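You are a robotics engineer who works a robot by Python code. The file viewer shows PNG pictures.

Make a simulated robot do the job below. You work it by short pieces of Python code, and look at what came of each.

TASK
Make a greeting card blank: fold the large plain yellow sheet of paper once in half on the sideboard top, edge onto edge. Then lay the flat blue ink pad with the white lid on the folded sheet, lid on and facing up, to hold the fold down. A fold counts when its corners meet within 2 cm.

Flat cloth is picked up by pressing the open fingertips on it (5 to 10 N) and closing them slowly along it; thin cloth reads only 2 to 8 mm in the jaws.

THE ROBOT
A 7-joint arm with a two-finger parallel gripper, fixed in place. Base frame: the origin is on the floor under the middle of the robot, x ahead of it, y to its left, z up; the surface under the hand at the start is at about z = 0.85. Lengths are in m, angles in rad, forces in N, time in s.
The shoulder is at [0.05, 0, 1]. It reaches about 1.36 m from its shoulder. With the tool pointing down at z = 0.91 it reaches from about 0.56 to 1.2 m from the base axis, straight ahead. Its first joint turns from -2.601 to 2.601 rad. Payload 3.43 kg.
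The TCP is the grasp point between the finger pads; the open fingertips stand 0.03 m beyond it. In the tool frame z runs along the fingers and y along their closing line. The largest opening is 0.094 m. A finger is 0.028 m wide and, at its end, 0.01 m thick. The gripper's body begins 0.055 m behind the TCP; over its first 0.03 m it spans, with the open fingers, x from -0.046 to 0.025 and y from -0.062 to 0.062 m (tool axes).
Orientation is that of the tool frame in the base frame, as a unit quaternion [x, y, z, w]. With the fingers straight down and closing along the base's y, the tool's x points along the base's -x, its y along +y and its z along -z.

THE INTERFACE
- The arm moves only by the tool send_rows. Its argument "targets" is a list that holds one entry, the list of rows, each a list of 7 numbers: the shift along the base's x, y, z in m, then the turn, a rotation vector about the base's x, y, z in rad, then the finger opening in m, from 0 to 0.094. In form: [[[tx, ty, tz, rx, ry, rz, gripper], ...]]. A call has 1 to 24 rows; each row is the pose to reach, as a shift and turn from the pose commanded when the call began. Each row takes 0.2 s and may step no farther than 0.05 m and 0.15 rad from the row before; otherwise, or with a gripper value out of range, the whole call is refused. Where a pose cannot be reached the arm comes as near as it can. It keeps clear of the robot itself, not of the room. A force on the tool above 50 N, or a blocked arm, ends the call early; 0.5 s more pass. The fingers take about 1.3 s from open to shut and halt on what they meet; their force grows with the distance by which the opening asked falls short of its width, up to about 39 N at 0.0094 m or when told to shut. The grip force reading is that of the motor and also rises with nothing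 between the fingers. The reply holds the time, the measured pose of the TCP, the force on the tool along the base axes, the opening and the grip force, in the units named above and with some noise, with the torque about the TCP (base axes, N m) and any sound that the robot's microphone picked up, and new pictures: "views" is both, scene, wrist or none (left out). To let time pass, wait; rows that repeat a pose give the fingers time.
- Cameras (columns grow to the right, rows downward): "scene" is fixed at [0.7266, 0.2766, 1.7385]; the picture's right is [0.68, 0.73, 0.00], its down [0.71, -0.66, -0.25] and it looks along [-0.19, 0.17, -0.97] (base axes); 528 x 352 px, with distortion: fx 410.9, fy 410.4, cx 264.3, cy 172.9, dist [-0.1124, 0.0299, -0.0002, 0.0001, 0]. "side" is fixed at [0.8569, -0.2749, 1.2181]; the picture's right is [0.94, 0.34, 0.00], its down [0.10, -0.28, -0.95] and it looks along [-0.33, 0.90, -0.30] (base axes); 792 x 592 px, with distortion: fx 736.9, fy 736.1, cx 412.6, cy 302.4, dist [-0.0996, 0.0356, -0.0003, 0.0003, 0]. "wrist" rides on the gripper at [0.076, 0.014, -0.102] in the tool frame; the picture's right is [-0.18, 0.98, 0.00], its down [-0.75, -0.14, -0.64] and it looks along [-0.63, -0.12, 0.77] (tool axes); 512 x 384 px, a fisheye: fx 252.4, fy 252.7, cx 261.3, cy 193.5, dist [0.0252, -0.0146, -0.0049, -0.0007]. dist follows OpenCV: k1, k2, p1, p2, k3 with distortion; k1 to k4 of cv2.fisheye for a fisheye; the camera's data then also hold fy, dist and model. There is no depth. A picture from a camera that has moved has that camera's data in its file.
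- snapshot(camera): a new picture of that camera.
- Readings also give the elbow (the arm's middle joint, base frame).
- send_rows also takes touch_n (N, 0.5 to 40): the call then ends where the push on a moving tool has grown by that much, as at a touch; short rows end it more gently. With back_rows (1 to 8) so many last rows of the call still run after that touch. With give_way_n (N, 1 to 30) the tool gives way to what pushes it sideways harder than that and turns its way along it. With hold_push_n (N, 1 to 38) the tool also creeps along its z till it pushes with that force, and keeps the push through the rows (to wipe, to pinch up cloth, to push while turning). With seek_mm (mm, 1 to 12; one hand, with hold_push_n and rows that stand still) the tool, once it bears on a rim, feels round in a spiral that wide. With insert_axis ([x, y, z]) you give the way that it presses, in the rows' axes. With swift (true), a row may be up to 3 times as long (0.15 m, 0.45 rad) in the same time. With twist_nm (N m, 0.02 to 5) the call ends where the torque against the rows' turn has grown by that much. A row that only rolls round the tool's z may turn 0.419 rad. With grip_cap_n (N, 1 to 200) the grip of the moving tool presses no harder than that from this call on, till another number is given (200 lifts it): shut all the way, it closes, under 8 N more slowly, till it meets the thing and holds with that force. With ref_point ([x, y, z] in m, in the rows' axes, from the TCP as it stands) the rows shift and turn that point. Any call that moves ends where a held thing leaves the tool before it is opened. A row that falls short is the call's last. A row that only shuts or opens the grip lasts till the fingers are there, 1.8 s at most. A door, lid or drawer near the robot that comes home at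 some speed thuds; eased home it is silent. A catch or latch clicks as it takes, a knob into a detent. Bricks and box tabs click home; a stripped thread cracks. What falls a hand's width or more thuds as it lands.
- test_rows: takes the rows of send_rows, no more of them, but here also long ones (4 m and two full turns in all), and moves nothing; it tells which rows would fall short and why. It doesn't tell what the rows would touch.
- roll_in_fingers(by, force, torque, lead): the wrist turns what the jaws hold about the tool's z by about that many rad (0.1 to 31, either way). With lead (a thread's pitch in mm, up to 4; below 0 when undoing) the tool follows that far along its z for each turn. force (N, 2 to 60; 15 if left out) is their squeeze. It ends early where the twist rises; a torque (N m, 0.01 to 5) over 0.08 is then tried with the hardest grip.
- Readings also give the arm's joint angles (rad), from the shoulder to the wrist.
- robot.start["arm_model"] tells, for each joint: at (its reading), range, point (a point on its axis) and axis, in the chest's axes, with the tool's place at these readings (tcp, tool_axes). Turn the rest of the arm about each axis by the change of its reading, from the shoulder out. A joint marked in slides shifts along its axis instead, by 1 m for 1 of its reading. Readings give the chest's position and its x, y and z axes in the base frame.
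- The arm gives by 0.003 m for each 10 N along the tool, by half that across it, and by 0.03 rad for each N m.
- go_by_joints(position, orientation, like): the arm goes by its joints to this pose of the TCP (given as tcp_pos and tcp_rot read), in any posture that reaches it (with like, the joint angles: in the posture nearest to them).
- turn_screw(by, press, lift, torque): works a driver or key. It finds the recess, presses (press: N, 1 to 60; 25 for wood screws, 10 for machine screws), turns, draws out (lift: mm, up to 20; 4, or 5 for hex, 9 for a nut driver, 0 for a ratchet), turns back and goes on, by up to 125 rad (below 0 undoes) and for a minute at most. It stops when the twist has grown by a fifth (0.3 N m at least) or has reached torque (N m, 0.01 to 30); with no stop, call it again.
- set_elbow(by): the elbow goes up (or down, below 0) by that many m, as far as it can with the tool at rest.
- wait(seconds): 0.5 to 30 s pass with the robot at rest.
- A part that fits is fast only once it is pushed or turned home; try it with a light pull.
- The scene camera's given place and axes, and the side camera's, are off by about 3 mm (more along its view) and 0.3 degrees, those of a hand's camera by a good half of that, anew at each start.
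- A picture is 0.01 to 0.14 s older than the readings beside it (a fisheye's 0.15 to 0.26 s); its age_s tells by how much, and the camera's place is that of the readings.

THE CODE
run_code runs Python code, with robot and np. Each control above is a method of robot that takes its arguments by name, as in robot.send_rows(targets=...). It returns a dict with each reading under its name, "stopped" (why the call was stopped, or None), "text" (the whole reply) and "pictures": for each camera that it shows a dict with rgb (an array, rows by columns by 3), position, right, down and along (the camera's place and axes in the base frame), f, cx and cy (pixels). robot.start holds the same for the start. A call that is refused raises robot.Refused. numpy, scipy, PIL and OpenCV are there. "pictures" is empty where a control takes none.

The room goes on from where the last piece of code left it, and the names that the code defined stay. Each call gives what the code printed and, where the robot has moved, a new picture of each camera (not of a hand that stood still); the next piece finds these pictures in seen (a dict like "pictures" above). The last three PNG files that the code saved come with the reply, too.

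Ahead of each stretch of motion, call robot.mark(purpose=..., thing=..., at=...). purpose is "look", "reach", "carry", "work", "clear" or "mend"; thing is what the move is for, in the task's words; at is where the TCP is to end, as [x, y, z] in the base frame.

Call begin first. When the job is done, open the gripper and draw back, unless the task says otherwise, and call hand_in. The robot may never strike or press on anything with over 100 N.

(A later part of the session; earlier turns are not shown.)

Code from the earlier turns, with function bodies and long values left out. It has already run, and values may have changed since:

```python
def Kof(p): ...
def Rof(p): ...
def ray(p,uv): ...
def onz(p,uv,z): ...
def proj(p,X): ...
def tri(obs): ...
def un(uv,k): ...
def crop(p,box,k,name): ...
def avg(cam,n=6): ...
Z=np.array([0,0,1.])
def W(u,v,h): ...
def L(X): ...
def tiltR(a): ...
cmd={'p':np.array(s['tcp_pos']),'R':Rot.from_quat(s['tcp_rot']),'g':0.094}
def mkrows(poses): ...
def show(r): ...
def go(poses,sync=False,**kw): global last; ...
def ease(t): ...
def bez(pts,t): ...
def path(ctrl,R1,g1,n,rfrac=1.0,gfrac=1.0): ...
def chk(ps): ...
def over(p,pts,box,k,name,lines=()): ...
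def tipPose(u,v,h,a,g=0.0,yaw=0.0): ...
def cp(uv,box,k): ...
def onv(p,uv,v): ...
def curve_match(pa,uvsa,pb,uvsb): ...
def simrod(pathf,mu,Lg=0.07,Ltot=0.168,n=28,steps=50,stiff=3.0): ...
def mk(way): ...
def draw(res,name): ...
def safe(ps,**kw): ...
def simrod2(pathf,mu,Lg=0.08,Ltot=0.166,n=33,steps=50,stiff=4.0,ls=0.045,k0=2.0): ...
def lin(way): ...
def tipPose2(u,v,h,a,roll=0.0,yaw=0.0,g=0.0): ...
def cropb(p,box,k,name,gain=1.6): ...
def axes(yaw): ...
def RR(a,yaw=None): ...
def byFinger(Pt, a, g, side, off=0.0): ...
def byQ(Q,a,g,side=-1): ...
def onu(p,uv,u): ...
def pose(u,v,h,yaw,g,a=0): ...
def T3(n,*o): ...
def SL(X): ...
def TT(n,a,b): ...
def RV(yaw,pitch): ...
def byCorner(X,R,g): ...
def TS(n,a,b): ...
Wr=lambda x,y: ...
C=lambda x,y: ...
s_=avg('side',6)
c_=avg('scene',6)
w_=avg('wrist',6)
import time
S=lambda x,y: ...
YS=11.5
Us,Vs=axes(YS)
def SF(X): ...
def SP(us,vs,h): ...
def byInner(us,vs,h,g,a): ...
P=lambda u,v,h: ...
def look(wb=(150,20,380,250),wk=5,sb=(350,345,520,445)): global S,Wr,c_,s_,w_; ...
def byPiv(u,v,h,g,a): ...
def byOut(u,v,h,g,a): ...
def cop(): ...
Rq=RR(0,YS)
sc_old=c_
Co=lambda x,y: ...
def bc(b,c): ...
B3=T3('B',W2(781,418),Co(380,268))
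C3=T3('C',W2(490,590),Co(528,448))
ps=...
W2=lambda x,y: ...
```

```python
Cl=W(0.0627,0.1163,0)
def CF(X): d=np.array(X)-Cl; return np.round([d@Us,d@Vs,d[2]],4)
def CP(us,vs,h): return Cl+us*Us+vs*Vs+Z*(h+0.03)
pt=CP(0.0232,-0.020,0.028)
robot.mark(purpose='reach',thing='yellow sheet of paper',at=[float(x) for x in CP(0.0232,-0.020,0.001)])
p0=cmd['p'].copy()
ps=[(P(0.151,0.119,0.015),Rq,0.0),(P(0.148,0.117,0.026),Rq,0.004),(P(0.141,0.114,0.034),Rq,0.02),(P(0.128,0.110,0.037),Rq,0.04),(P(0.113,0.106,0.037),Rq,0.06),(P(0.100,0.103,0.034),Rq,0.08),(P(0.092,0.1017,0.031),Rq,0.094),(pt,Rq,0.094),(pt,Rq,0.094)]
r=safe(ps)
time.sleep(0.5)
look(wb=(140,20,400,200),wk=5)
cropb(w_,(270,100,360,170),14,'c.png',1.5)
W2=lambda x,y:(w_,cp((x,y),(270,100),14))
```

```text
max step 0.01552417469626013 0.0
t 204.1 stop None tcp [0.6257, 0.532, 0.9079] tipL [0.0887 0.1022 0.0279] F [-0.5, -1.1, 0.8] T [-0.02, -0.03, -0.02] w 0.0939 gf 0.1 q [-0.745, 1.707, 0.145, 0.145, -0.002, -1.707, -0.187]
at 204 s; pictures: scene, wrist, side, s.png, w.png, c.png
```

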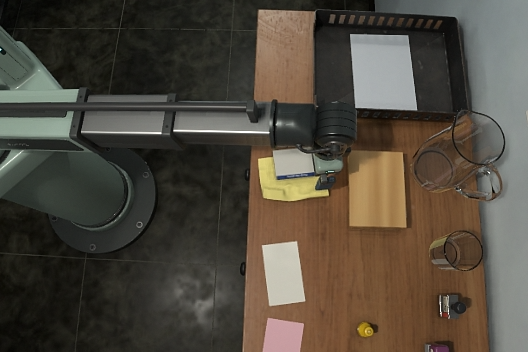

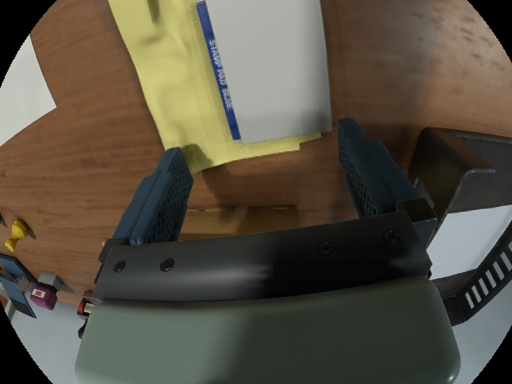

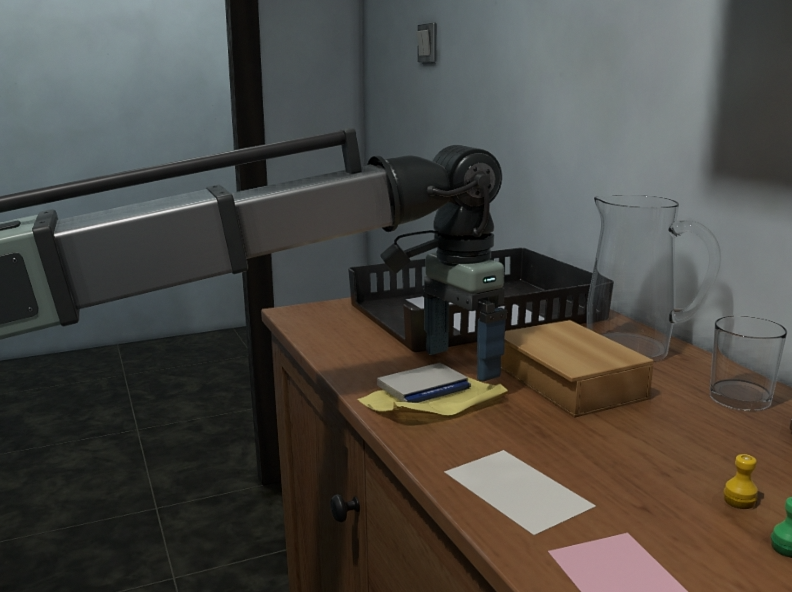

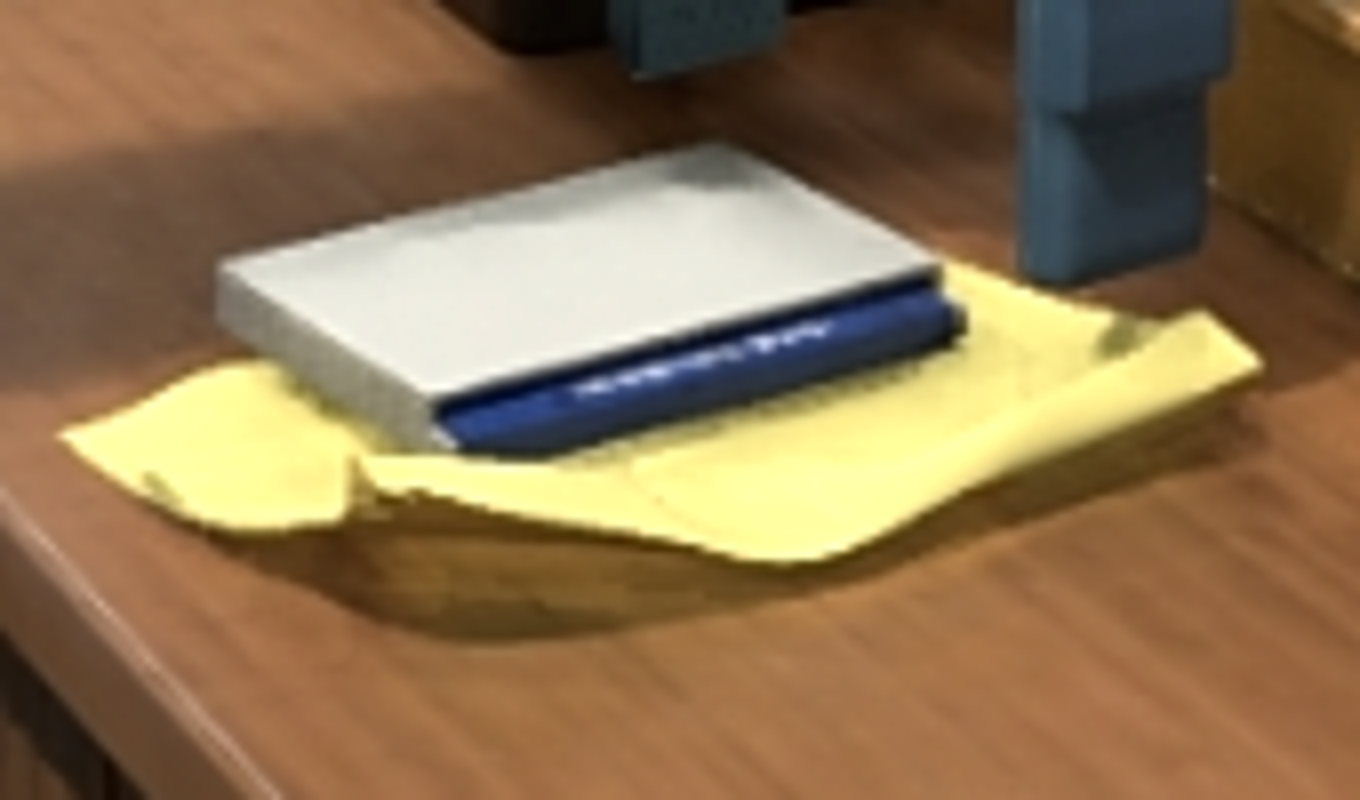

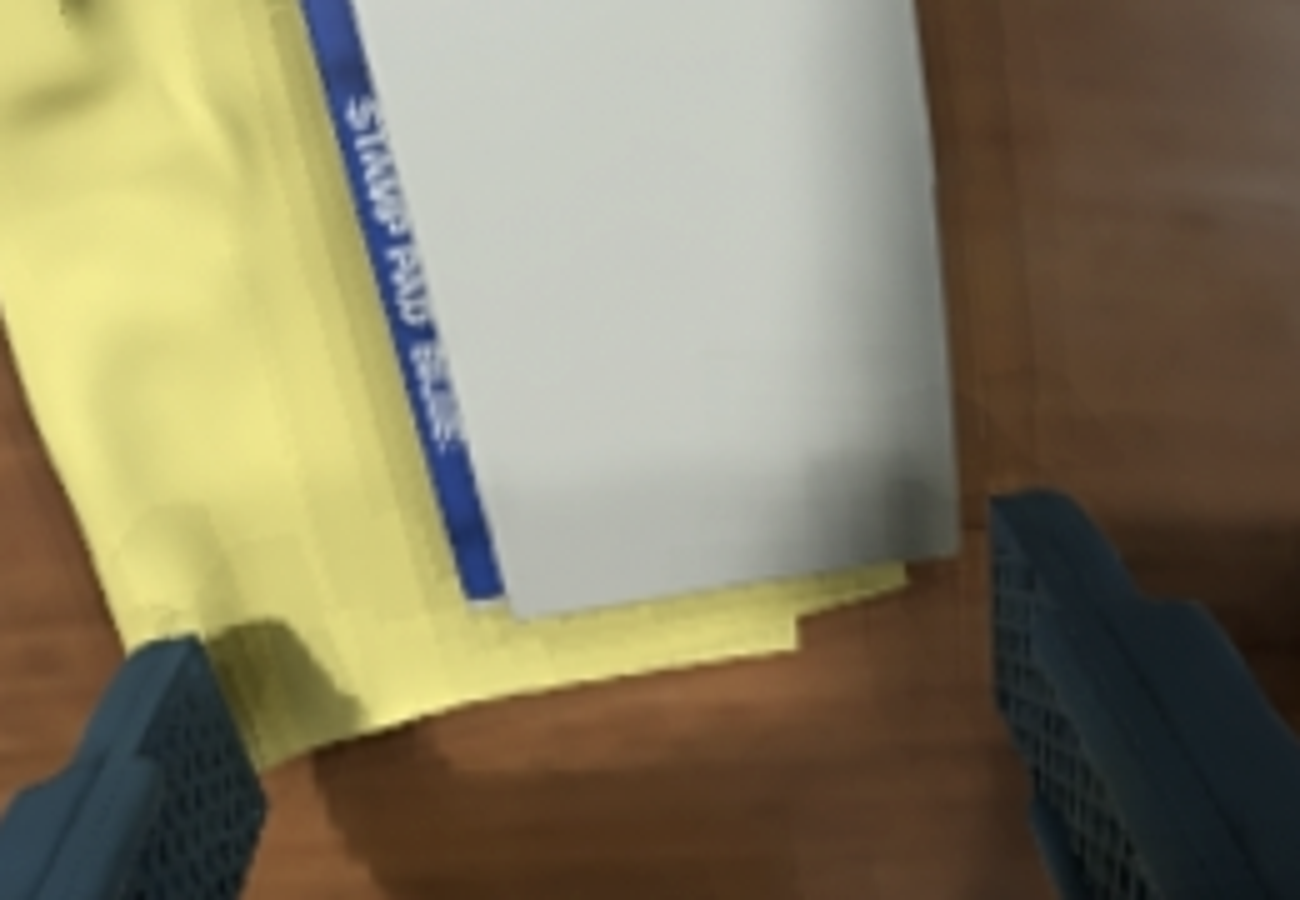

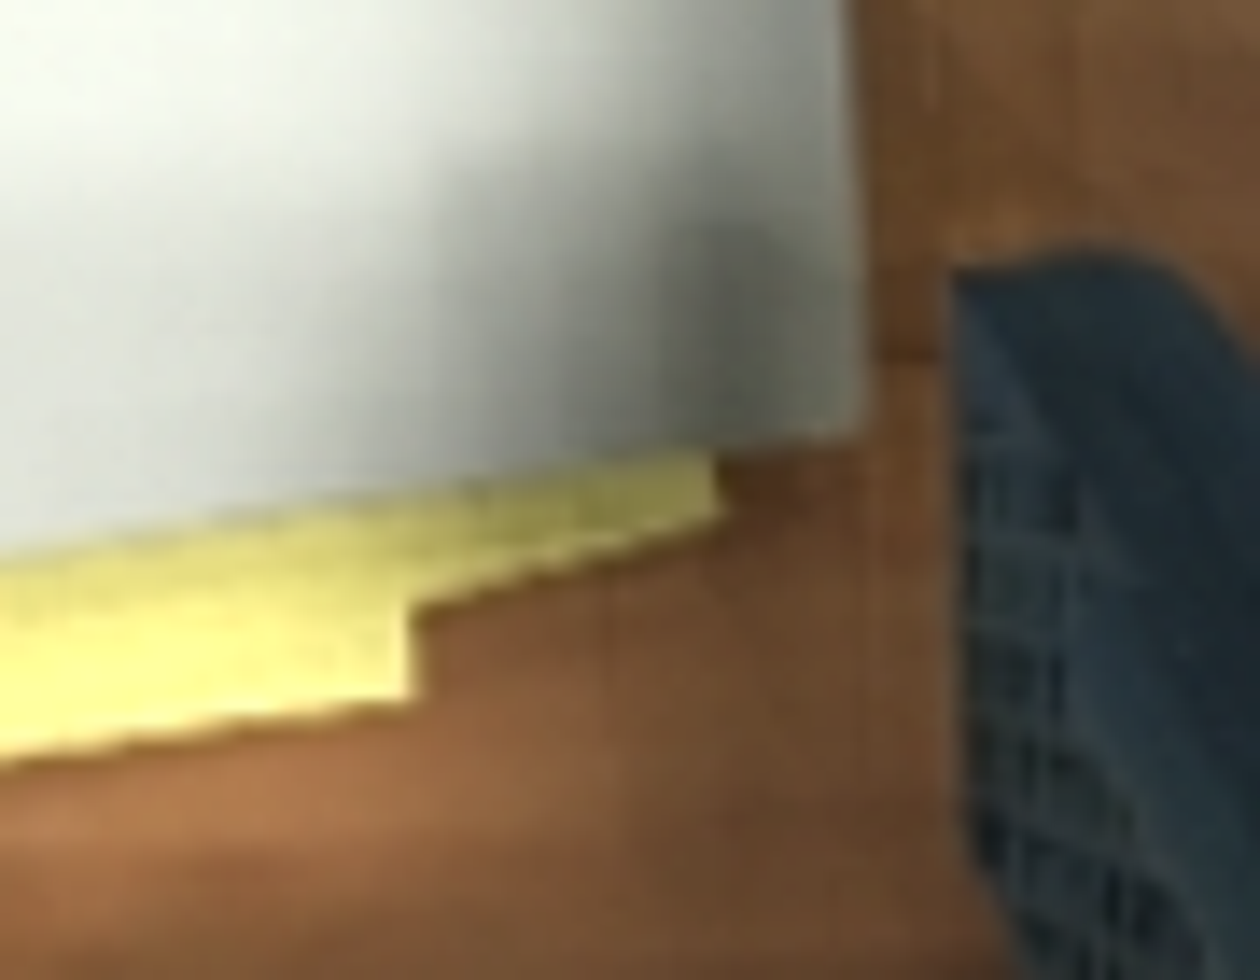

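```python
bc((726,517),(418,700))
print('B',CF(onz(*W2(726,517),0.854)),'C',CF(onz(*W2(418,700),0.851)))
print('pad corner',CF(onz(*W2(868,438),0.8648)),CF(onz(*Wr(912,0),0.8648)),CF(onz(*Wr(518,620),0.8648)),CF(onz(*Wr(467,600),0.858)))
print('fingers',CF(onz(*W2(952,270),0.8779)),CF(onz(*Wr(197,633),0.8779)),'tcp',CF(last['tcp_pos']))
T3('pad',S(722,141),W2(868,438))
```

```text
0.001 [0.0467 0.1043 0.001 ] [0.0617 0.1157 0.001 ] 0.0188 [-0.0169 -0.0082  0.    ]
0.004 [0.0476 0.1028 0.004 ] [0.0617 0.1157 0.001 ] 0.0194 [-0.0164 -0.0099  0.003 ]
0.007 [0.0484 0.1013 0.007 ] [0.0617 0.1157 0.001 ] 0.0205 [-0.0159 -0.0115  0.006 ]
0.01 [0.0492 0.0997 0.01  ] [0.0617 0.1157 0.001 ] 0.0222 [-0.0154 -0.0131  0.009 ]
B [-0.0175 -0.0102  0.004 ] C [-0.0011 -0.0004  0.001 ]
pad corner [-0.0227 -0.0193  0.0148] [-0.0229 -0.0894  0.0148] [ 0.0356 -0.0198  0.0148] [ 0.043  -0.0207  0.008 ]
fingers [-0.0238 -0.0335  0.0279] [ 0.0727 -0.0334  0.0279] tcp [ 0.0226 -0.0191  0.0579]
pad [0.0443 0.0942 0.0143] [0.0011, 0.0011]
at 204 s; pictures: none, as the robot has not moved
```

```python
def byO(us,vs,h,g,a,gcmd=None):
    R=RR(a,YS); zd=R.apply([0,0,1]); yd=R.apply([0,1,0]); yd=yd*np.sign(yd@Us)
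    return (Cl+us*Us+vs*Vs+Z*h-yd*(g/2+0.005)-0.03*zd,R,g if gcmd is None else gcmd)
def cop():
    F=np.array(last['contact_force']);T=np.array(last['torque'])
    du=-(T@Vs+0.03*(F@Us))/F[2]; s=last['width']/2+0.005
    Ni=F[2]*(s-du)/(2*s); print('N %.1f Fu %.1f Fv %.1f du %.4f inner %.1f outer %.1f'%(F[2],F@Us,F@Vs,du,Ni,F[2]-Ni)); return Ni
uo=0.0212+0.052; vo=-0.0205; a_=-0.5
ps=[byO(uo,vo,h,0.094,a_) for h in (0.024,0.018,0.012,0.007,0.004,0.002,0.0005,-0.001,-0.0018,-0.0018,-0.0018)]
r=safe(ps); cop(); print(CF(last['tcp_pos']))
look(wb=(120,20,400,200),wk=5)
cropb(w_,(290,90,380,160),14,'c.png',1.5)
W2=lambda x,y:(w_,cp((x,y),(290,90),14))
```

```text
max step 0.006000000000000005 0.00872664625997165
t 206.4 stop None tcp [0.6242, 0.5323, 0.8809] tipL [0.0878 0.1013 0.0009] F [0.1, 0.0, 7.6] T [0.02, 0.01, 0.03] w 0.0939 gf 0.4 q [-0.75, 1.674, 0.143, 0.143, -0.01, -1.67, -0.183]
N 7.6 Fu 0.1 Fv 0.1 du -0.0029 inner 4.0 outer 3.6
[ 0.0212 -0.0197  0.0309]
at 206 s; pictures: scene, wrist, side, s.png, w.png, c.png
```

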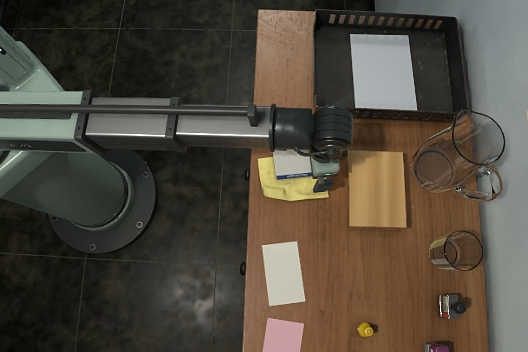

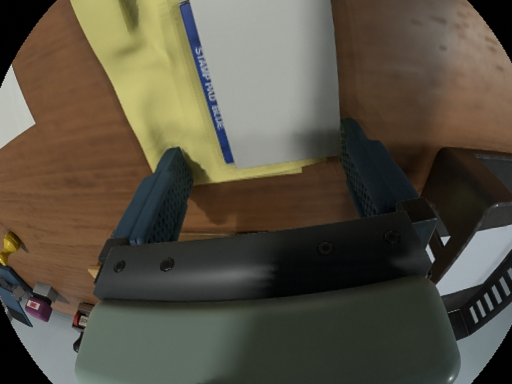

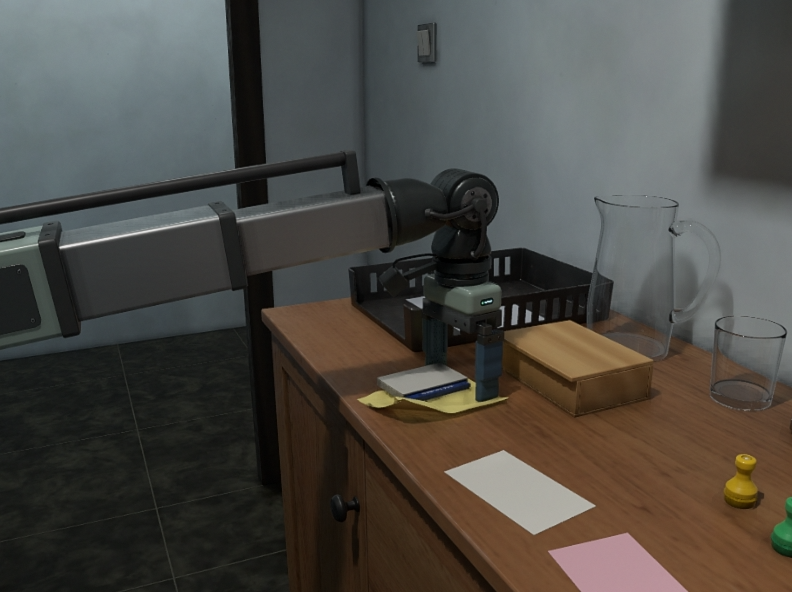

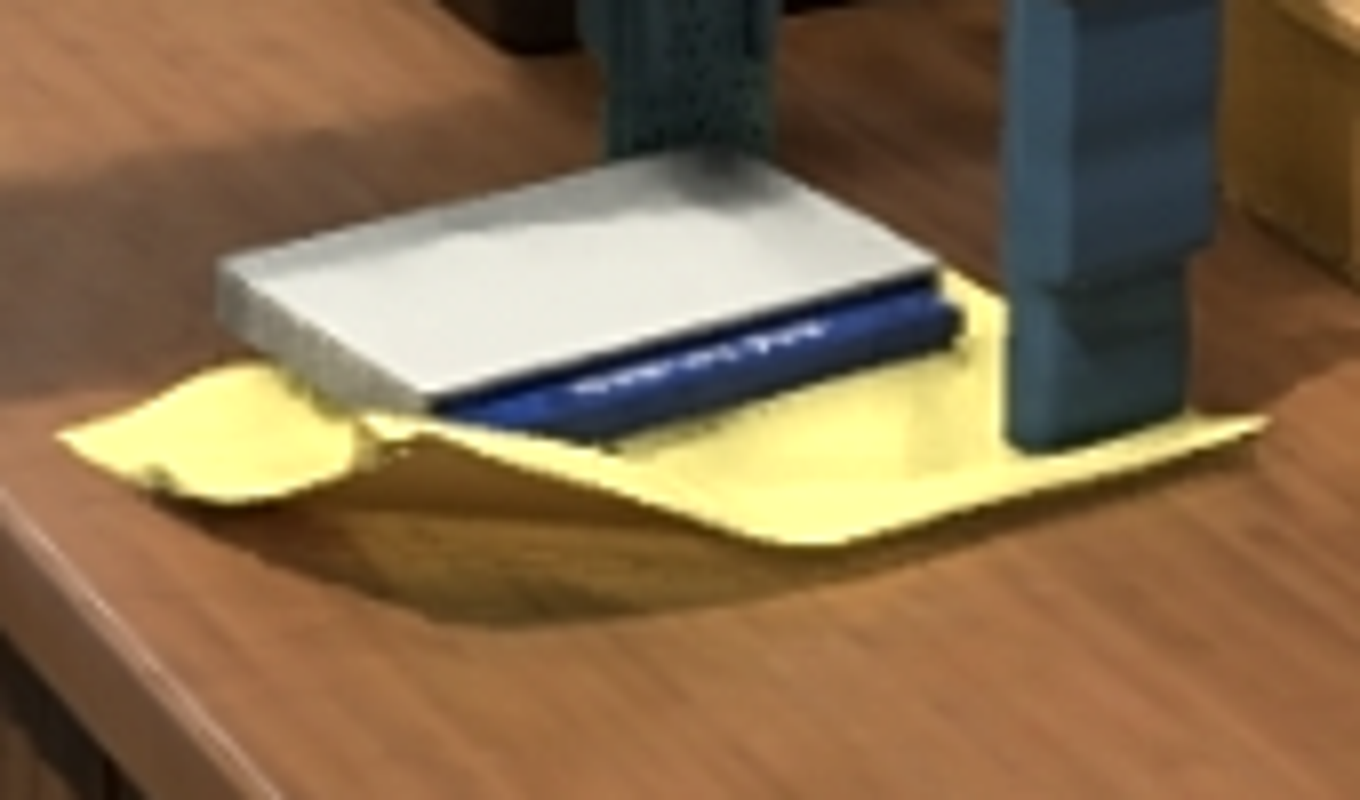

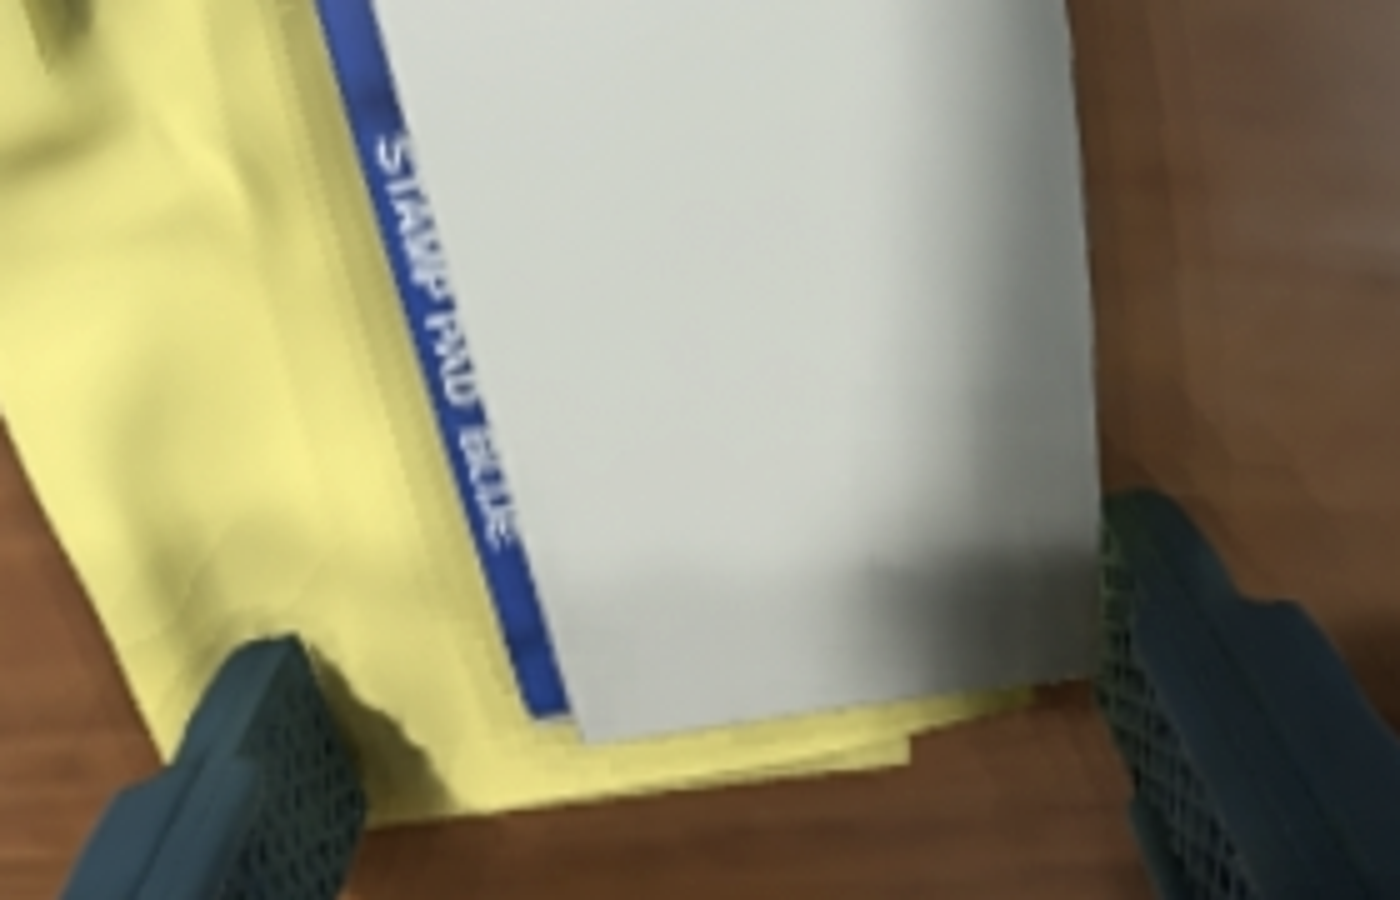

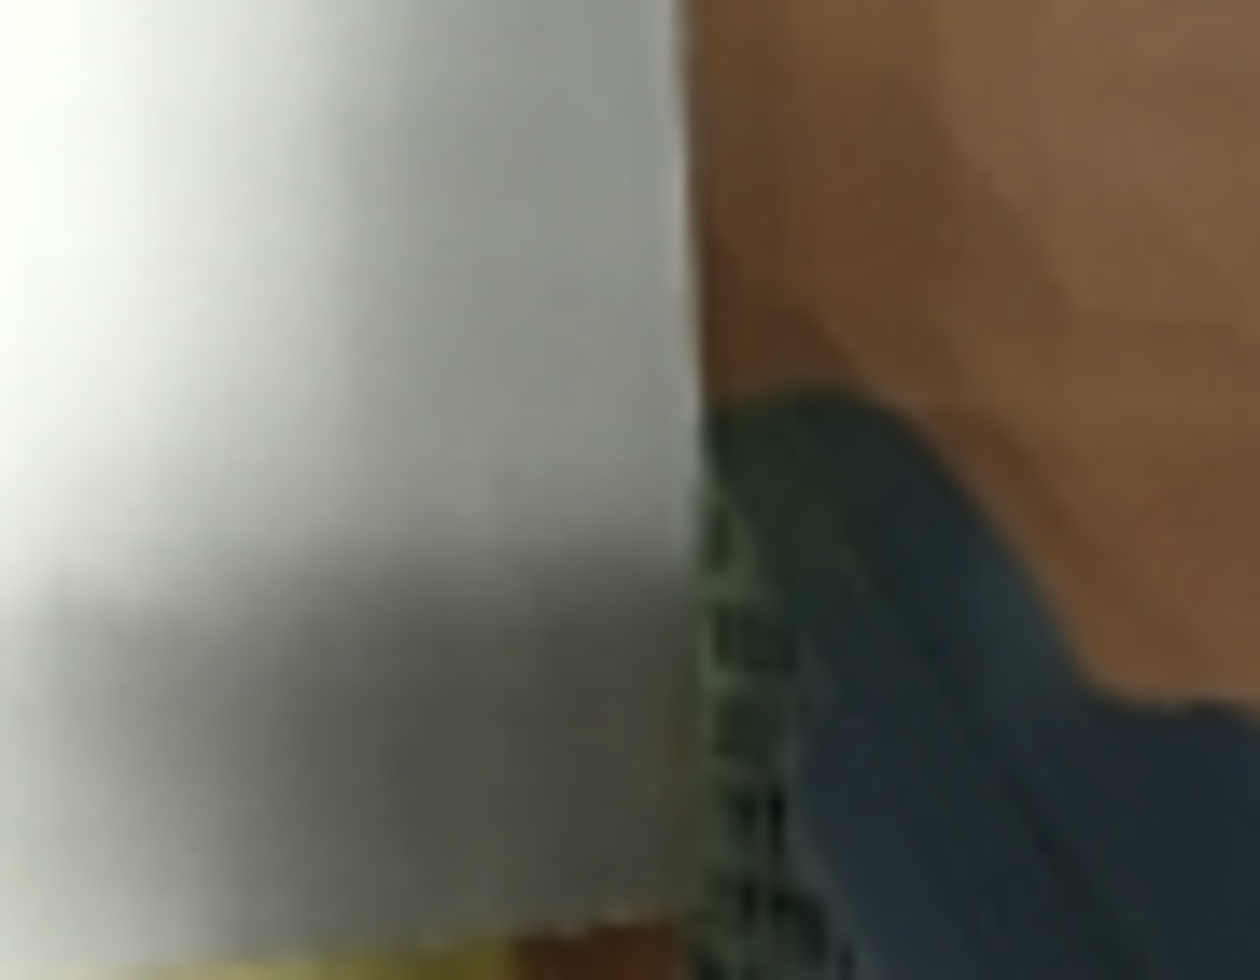

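```python
a_=0.15; ho=-0.0030
robot.mark(purpose='work',thing='yellow sheet of paper',at=[float(x) for x in byO(uo,vo,0.001,0.072,a_)[0]])
gs=[0.094,0.094,0.0904,0.0868,0.0832,0.0796,0.076,0.076,0.076,0.076]
ps=[byO(uo,vo,ho,gs[max(0,i-1)],a_,gs[i]) for i in range(len(gs))]
r=safe(ps); cop(); print(CF(last['tcp_pos']))
time.sleep(0.5)
look(wb=(120,20,400,200),wk=5)
cropb(w_,(270,130,360,200),14,'c.png',1.5)
W2=lambda x,y:(w_,cp((x,y),(270,130),14))
```

```text
max step 0.0018000000000000615 0.011344640137963142
t 208.5 stop None tcp [0.6304, 0.527, 0.8818] tipL [0.0956 0.1023 0.0018] F [-2.0, 2.3, 10.4] T [-0.21, -0.19, -0.03] w 0.0755 gf 0.0 q [-0.738, 1.674, 0.143, 0.143, -0.003, -1.669, -0.197]
N 10.4 Fu -3.0 Fv 0.7 du 0.0353 inner 0.9 outer 9.5
[ 0.0294 -0.0203  0.0318]
at 209 s; pictures: scene, wrist, side, s.png, w.png, c.png
```

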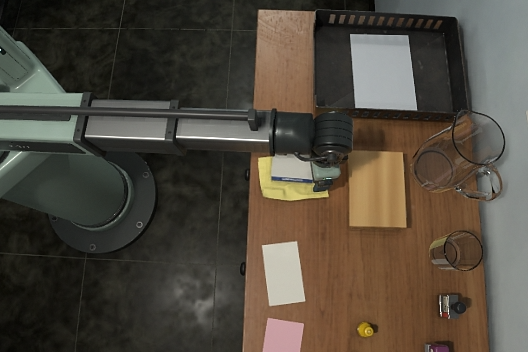

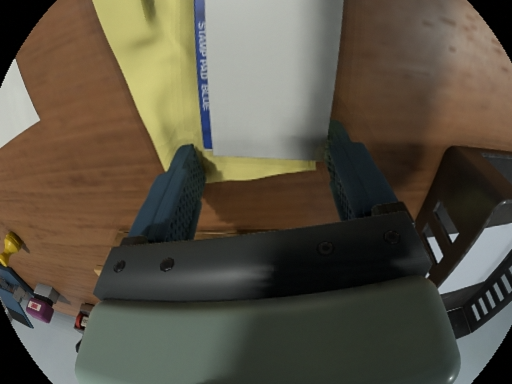

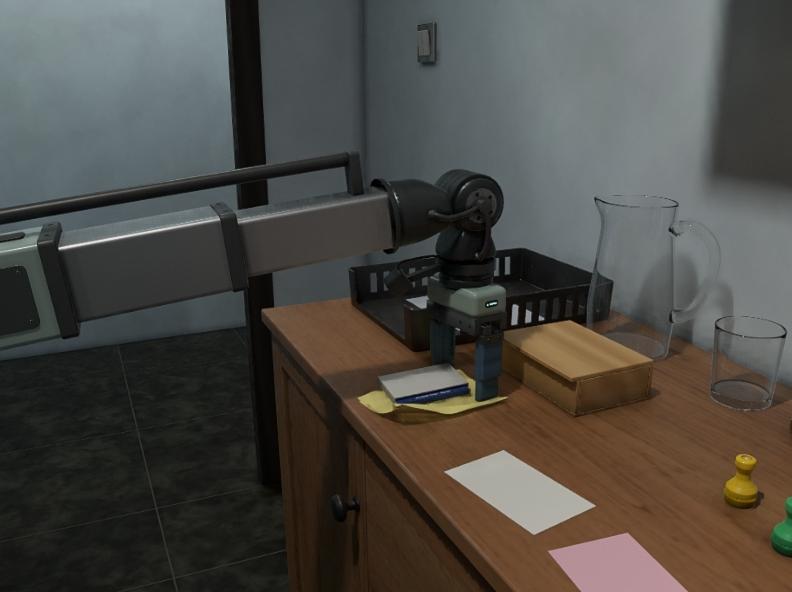

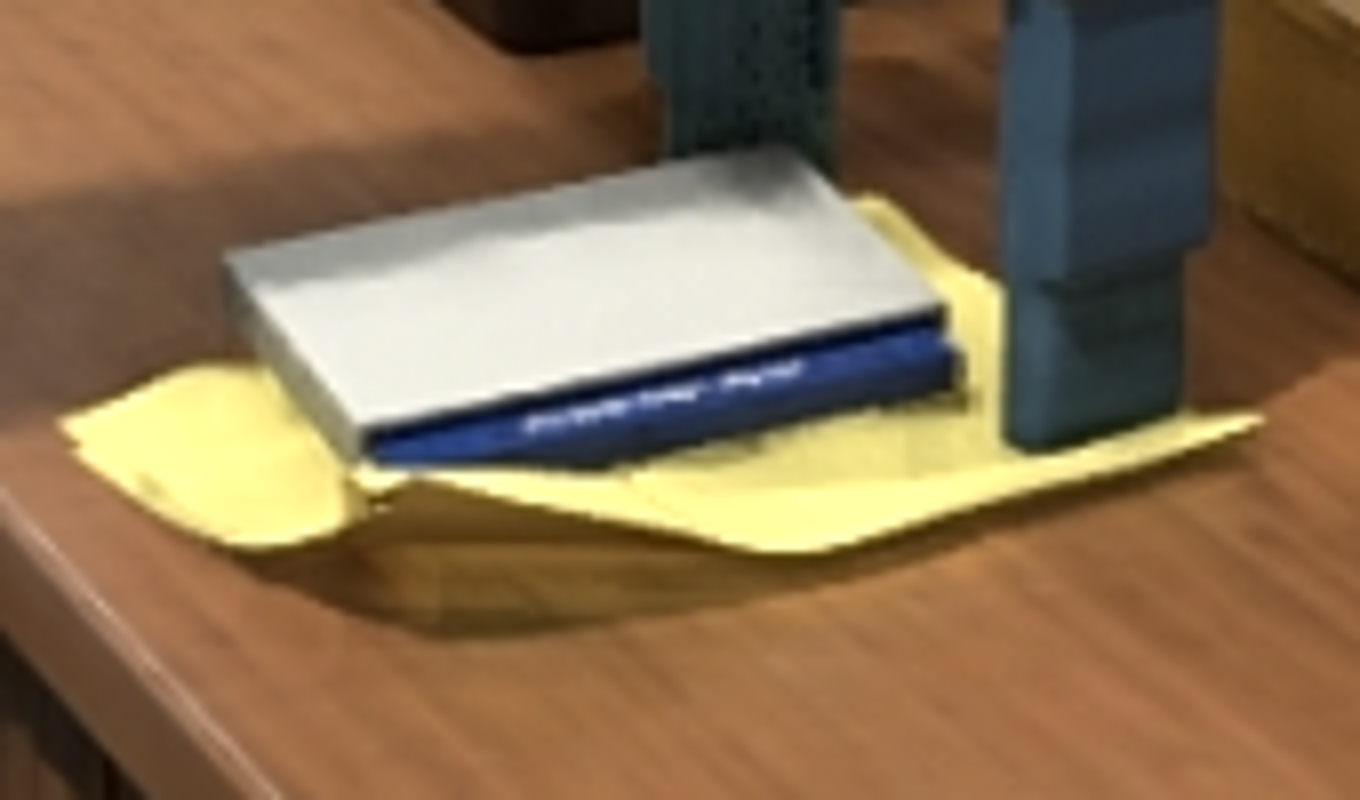

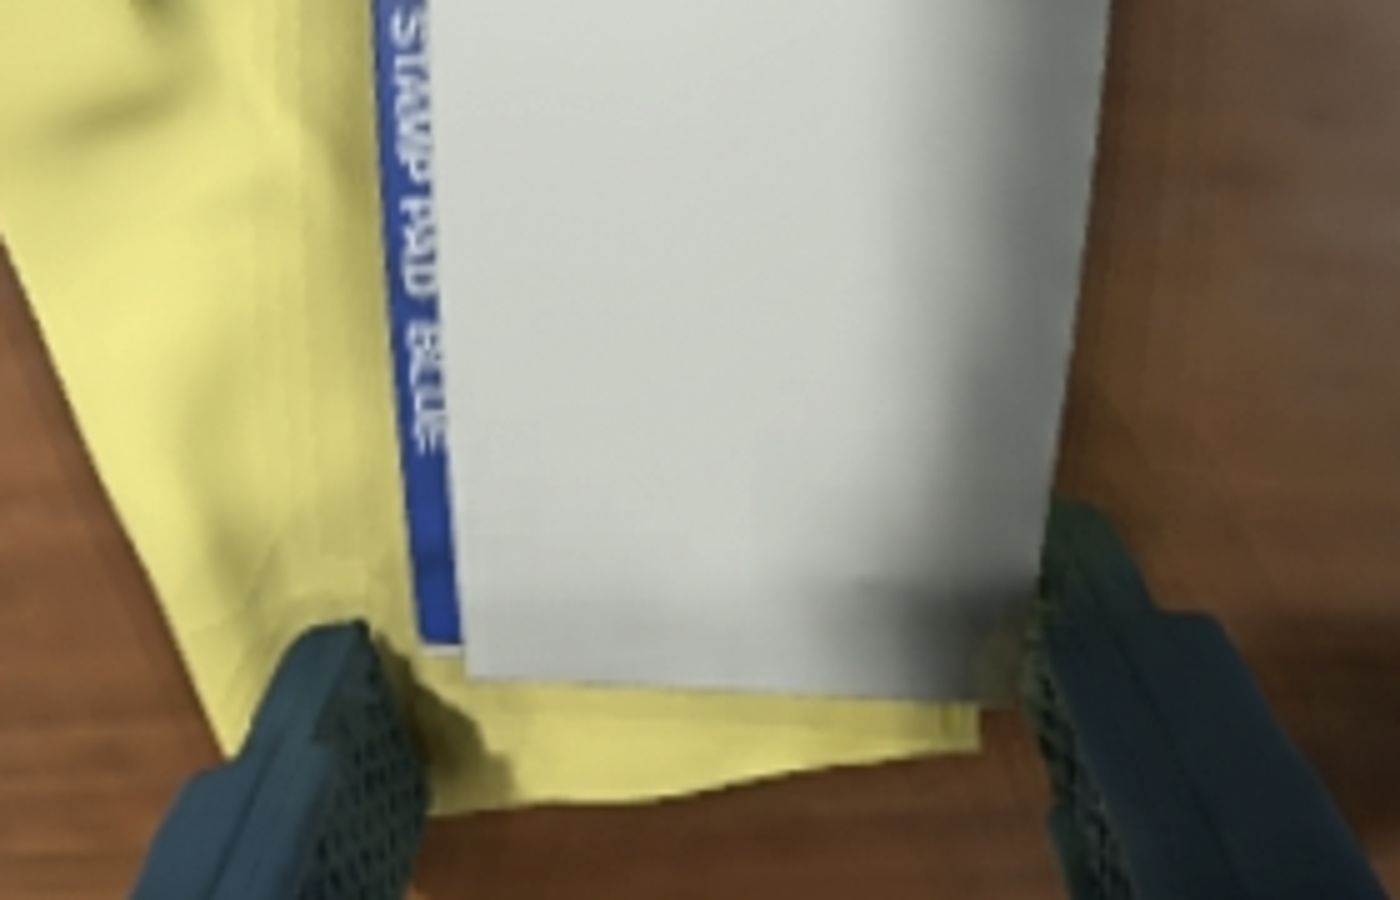

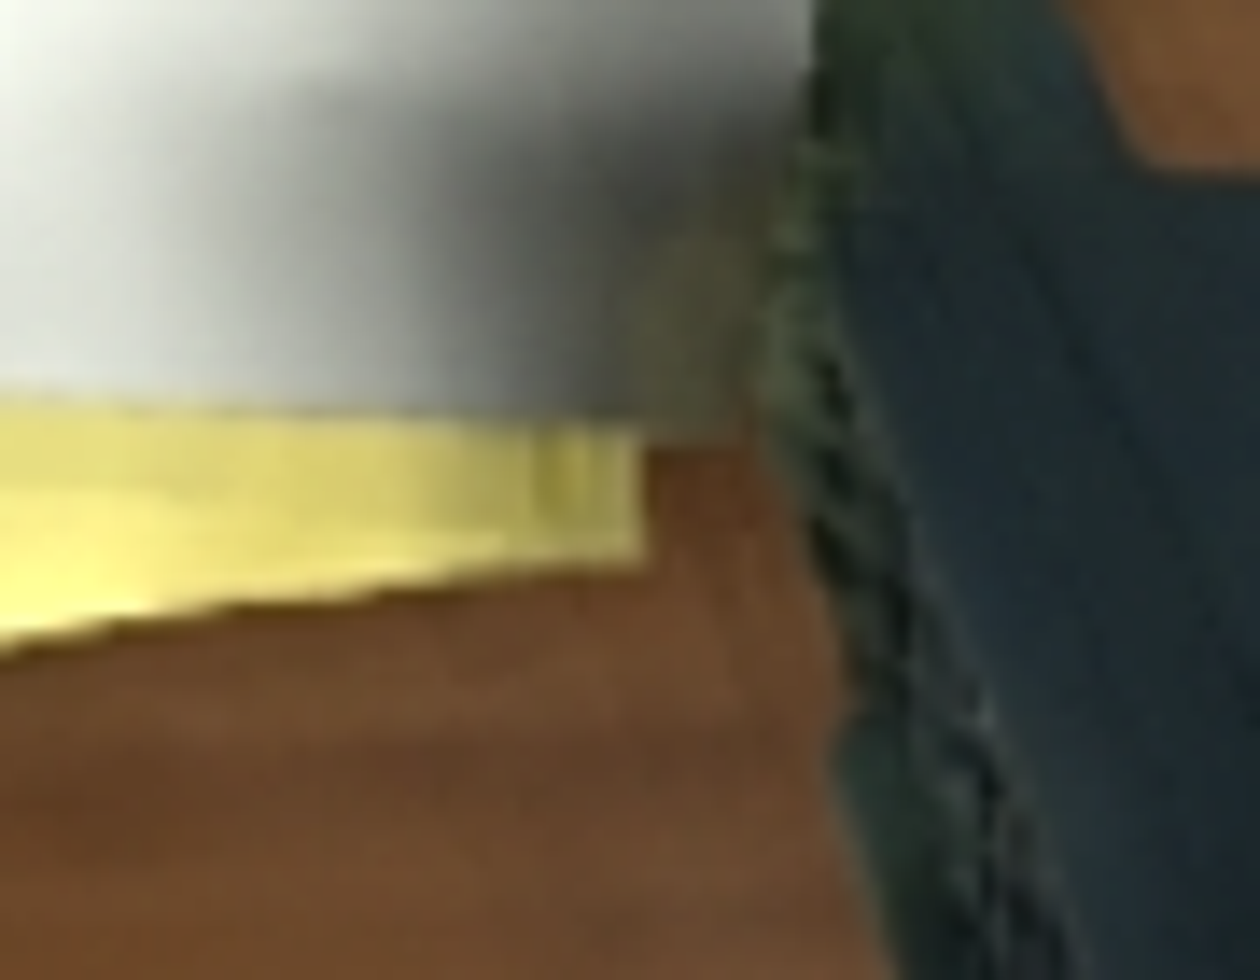

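```python
for h in (0.001,0.006,0.012): print(h,'corner',CF(onz(*W2(645,565),0.85+h)),'line',CF(onz(*W2(545,520),0.85+h)),CF(onz(*W2(545,430),0.85+h)))
print('pad', CF(T3('p',S(778,143),W2(745,445))),CF(T3('p',S(945,305),Wr(472,678))), CF(onz(*S(224,256),0.866)))
print('finger',CF(onz(*Wr(1040,705),0.851)))
o=curve_match(s_,[S(*q)[1] for q in ((850,199),(878,196),(910,220),(945,255),(1000,290))],w_,[Wr(*q)[1] for q in ((430,815),(560,802),(660,799),(760,777),(860,757),(940,745))])
for q in o: print(CF(W(*q)))
cropb(s_,(440,355,490,395),24,'s.png',1.3)
cropb(w_,(280,150,335,185),22,'w.png',1.1)
cropb(c_,(300,140,340,190),20,'c.png',1.3)
```

```text
0.001 corner [-0.0022 -0.0003  0.001 ] line [ 0.0022 -0.0036  0.001 ] [ 0.0019 -0.0085  0.001 ]
0.006 corner [-0.0016 -0.0039  0.006 ] line [ 0.0027 -0.0071  0.006 ] [ 0.0024 -0.0118  0.006 ]
0.012 corner [-0.0008 -0.0083  0.012 ] line [ 0.0033 -0.0113  0.012 ] [ 0.003  -0.0158  0.012 ]
p [0.0629 0.0964 0.0209] [0.0002, 0.0002]
p [0.1218 0.0965 0.0168] [0.0005, 0.0005]
pad [-0.0038 -0.0195  0.0209] [ 0.0539 -0.0312  0.0168] [-0.0232 -0.109   0.016 ]
finger [-0.0103 -0.0062  0.001 ]
[0.0686 0.1068 0.0122] [0.0002, 0.0002]
[0.0798 0.106  0.017 ] [0.0, 0.0]
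[0.0846 0.1092 0.0143] [0.0, 0.0]
[0.0872 0.1141 0.0087] [0.0, 0.0]
[0.0968 0.119  0.0058] [0.0, 0.0]
[ 0.0039 -0.0105  0.0122]
[ 0.0147 -0.0135  0.017 ]
[ 0.02   -0.0113  0.0143]
[ 0.0236 -0.007   0.0087]
[ 0.0339 -0.0042  0.0058]
at 209 s; pictures: s.png, w.png, c.png
```

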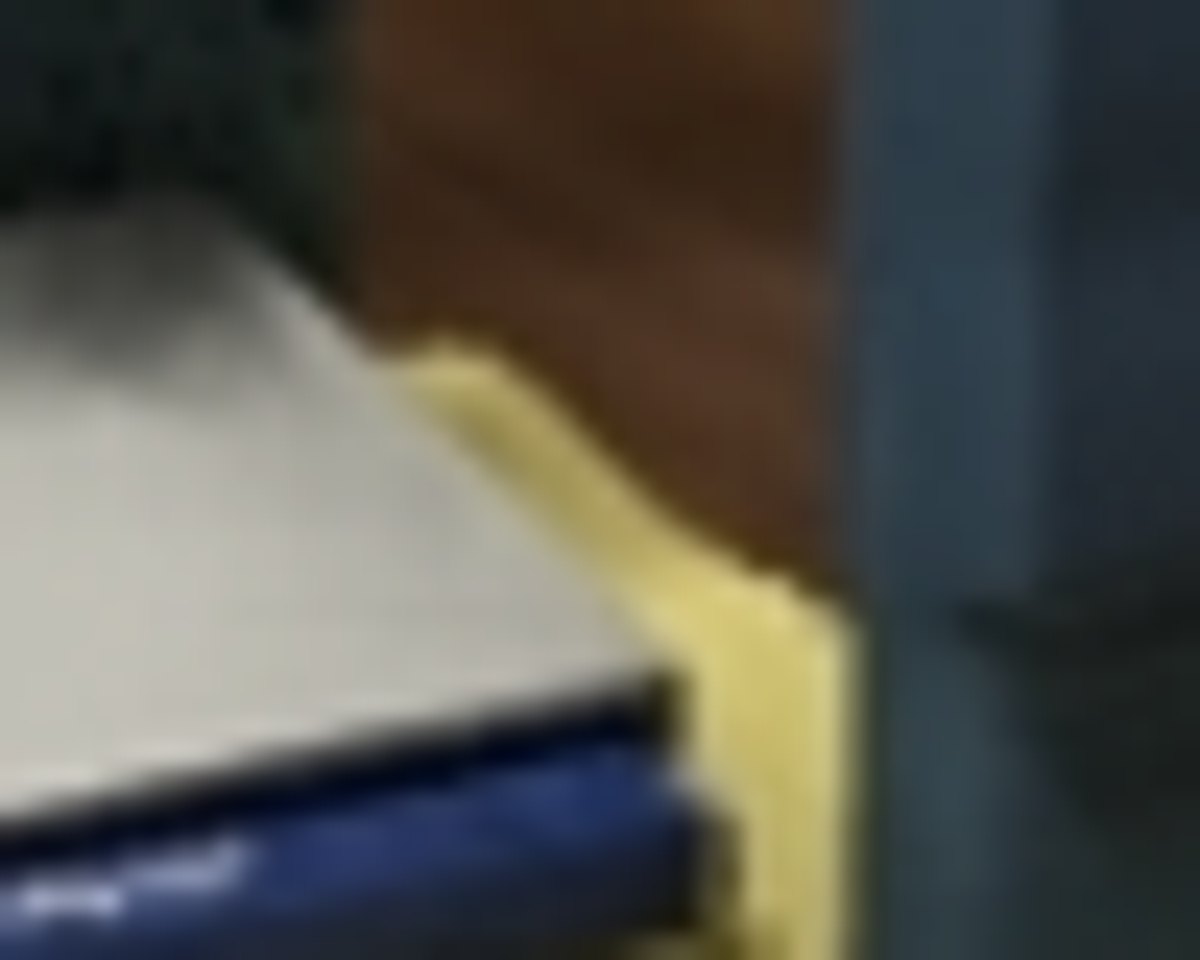

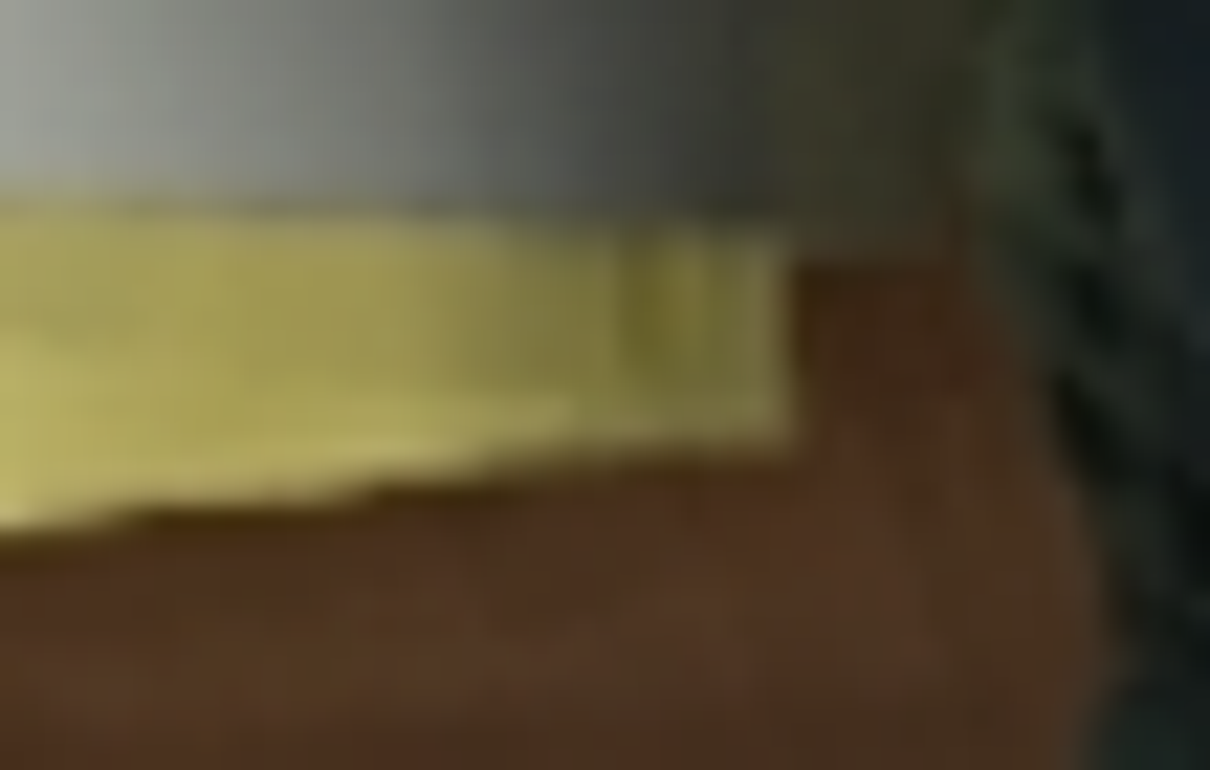

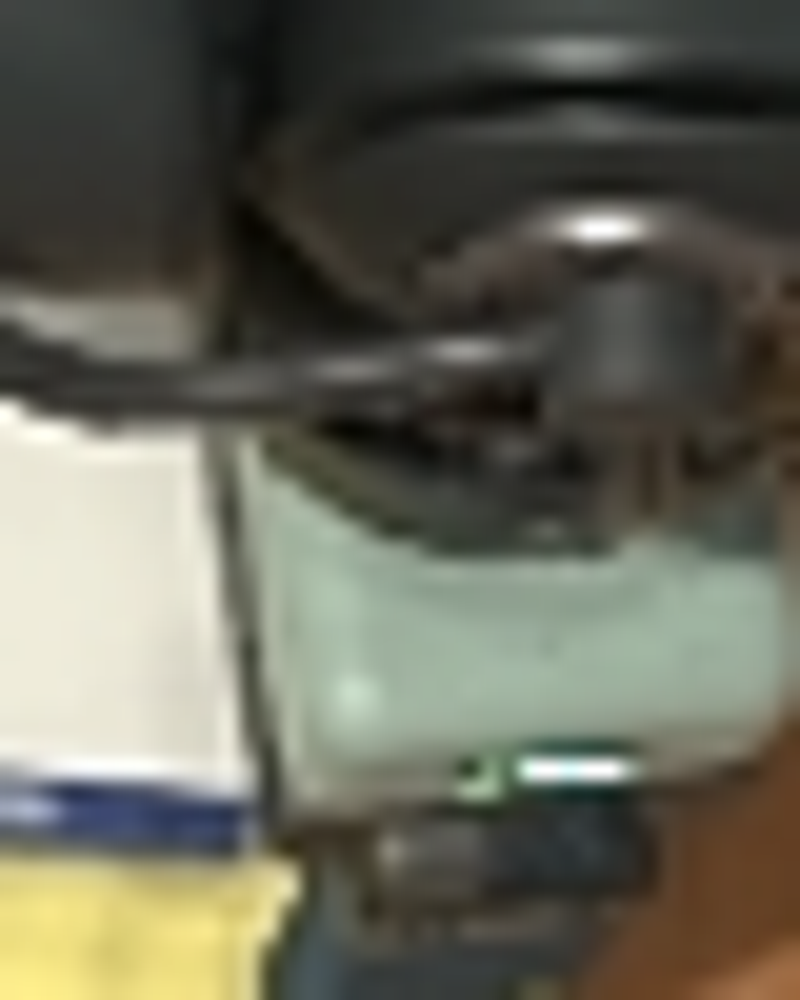

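```python
pt=CP(0.020,0.004,0.05)
robot.mark(purpose='clear',thing='yellow sheet of paper',at=[float(x) for x in pt])
ps=[byO(uo,vo,-0.0015,0.076,0.5,0.080),byO(uo,vo,-0.001,0.080,0.5,0.084),byO(uo,vo,-0.0005,0.084,0.5,0.088),byO(uo,vo,0.002,0.088,0.5,0.088),byO(uo,vo,0.008,0.088,0,0.088),byO(uo,vo,0.018,0.088,0,0.088)]
ps+=[(CP(0.023,-0.017,0.031),Rq,0.088),(CP(0.0215,-0.008,0.043),Rq,0.088),(CP(0.020,0.001,0.049),Rq,0.088),(pt,Rq,0.088)]
r=safe(ps)
time.sleep(0.8)
look(wb=(150,0,400,170),wk=5)
cropb(w_,(255,70,345,140),14,'c.png',1.2)
W2=lambda x,y:(w_,cp((x,y),(255,70),14))
```

```text
max step 0.015074813431681293 0.00872664625997165
t 210.9 stop None tcp [0.6381, 0.5513, 0.9304] tipL [0.0826 0.1241 0.0504] F [0.5, -0.8, -1.2] T [0.01, 0.01, 0.0] w 0.0878 gf 0.0 q [-0.754, 1.73, 0.159, 0.159, 0.0, -1.733, -0.182]
at 211 s; pictures: scene, wrist, side, s.png, w.png, c.png
```

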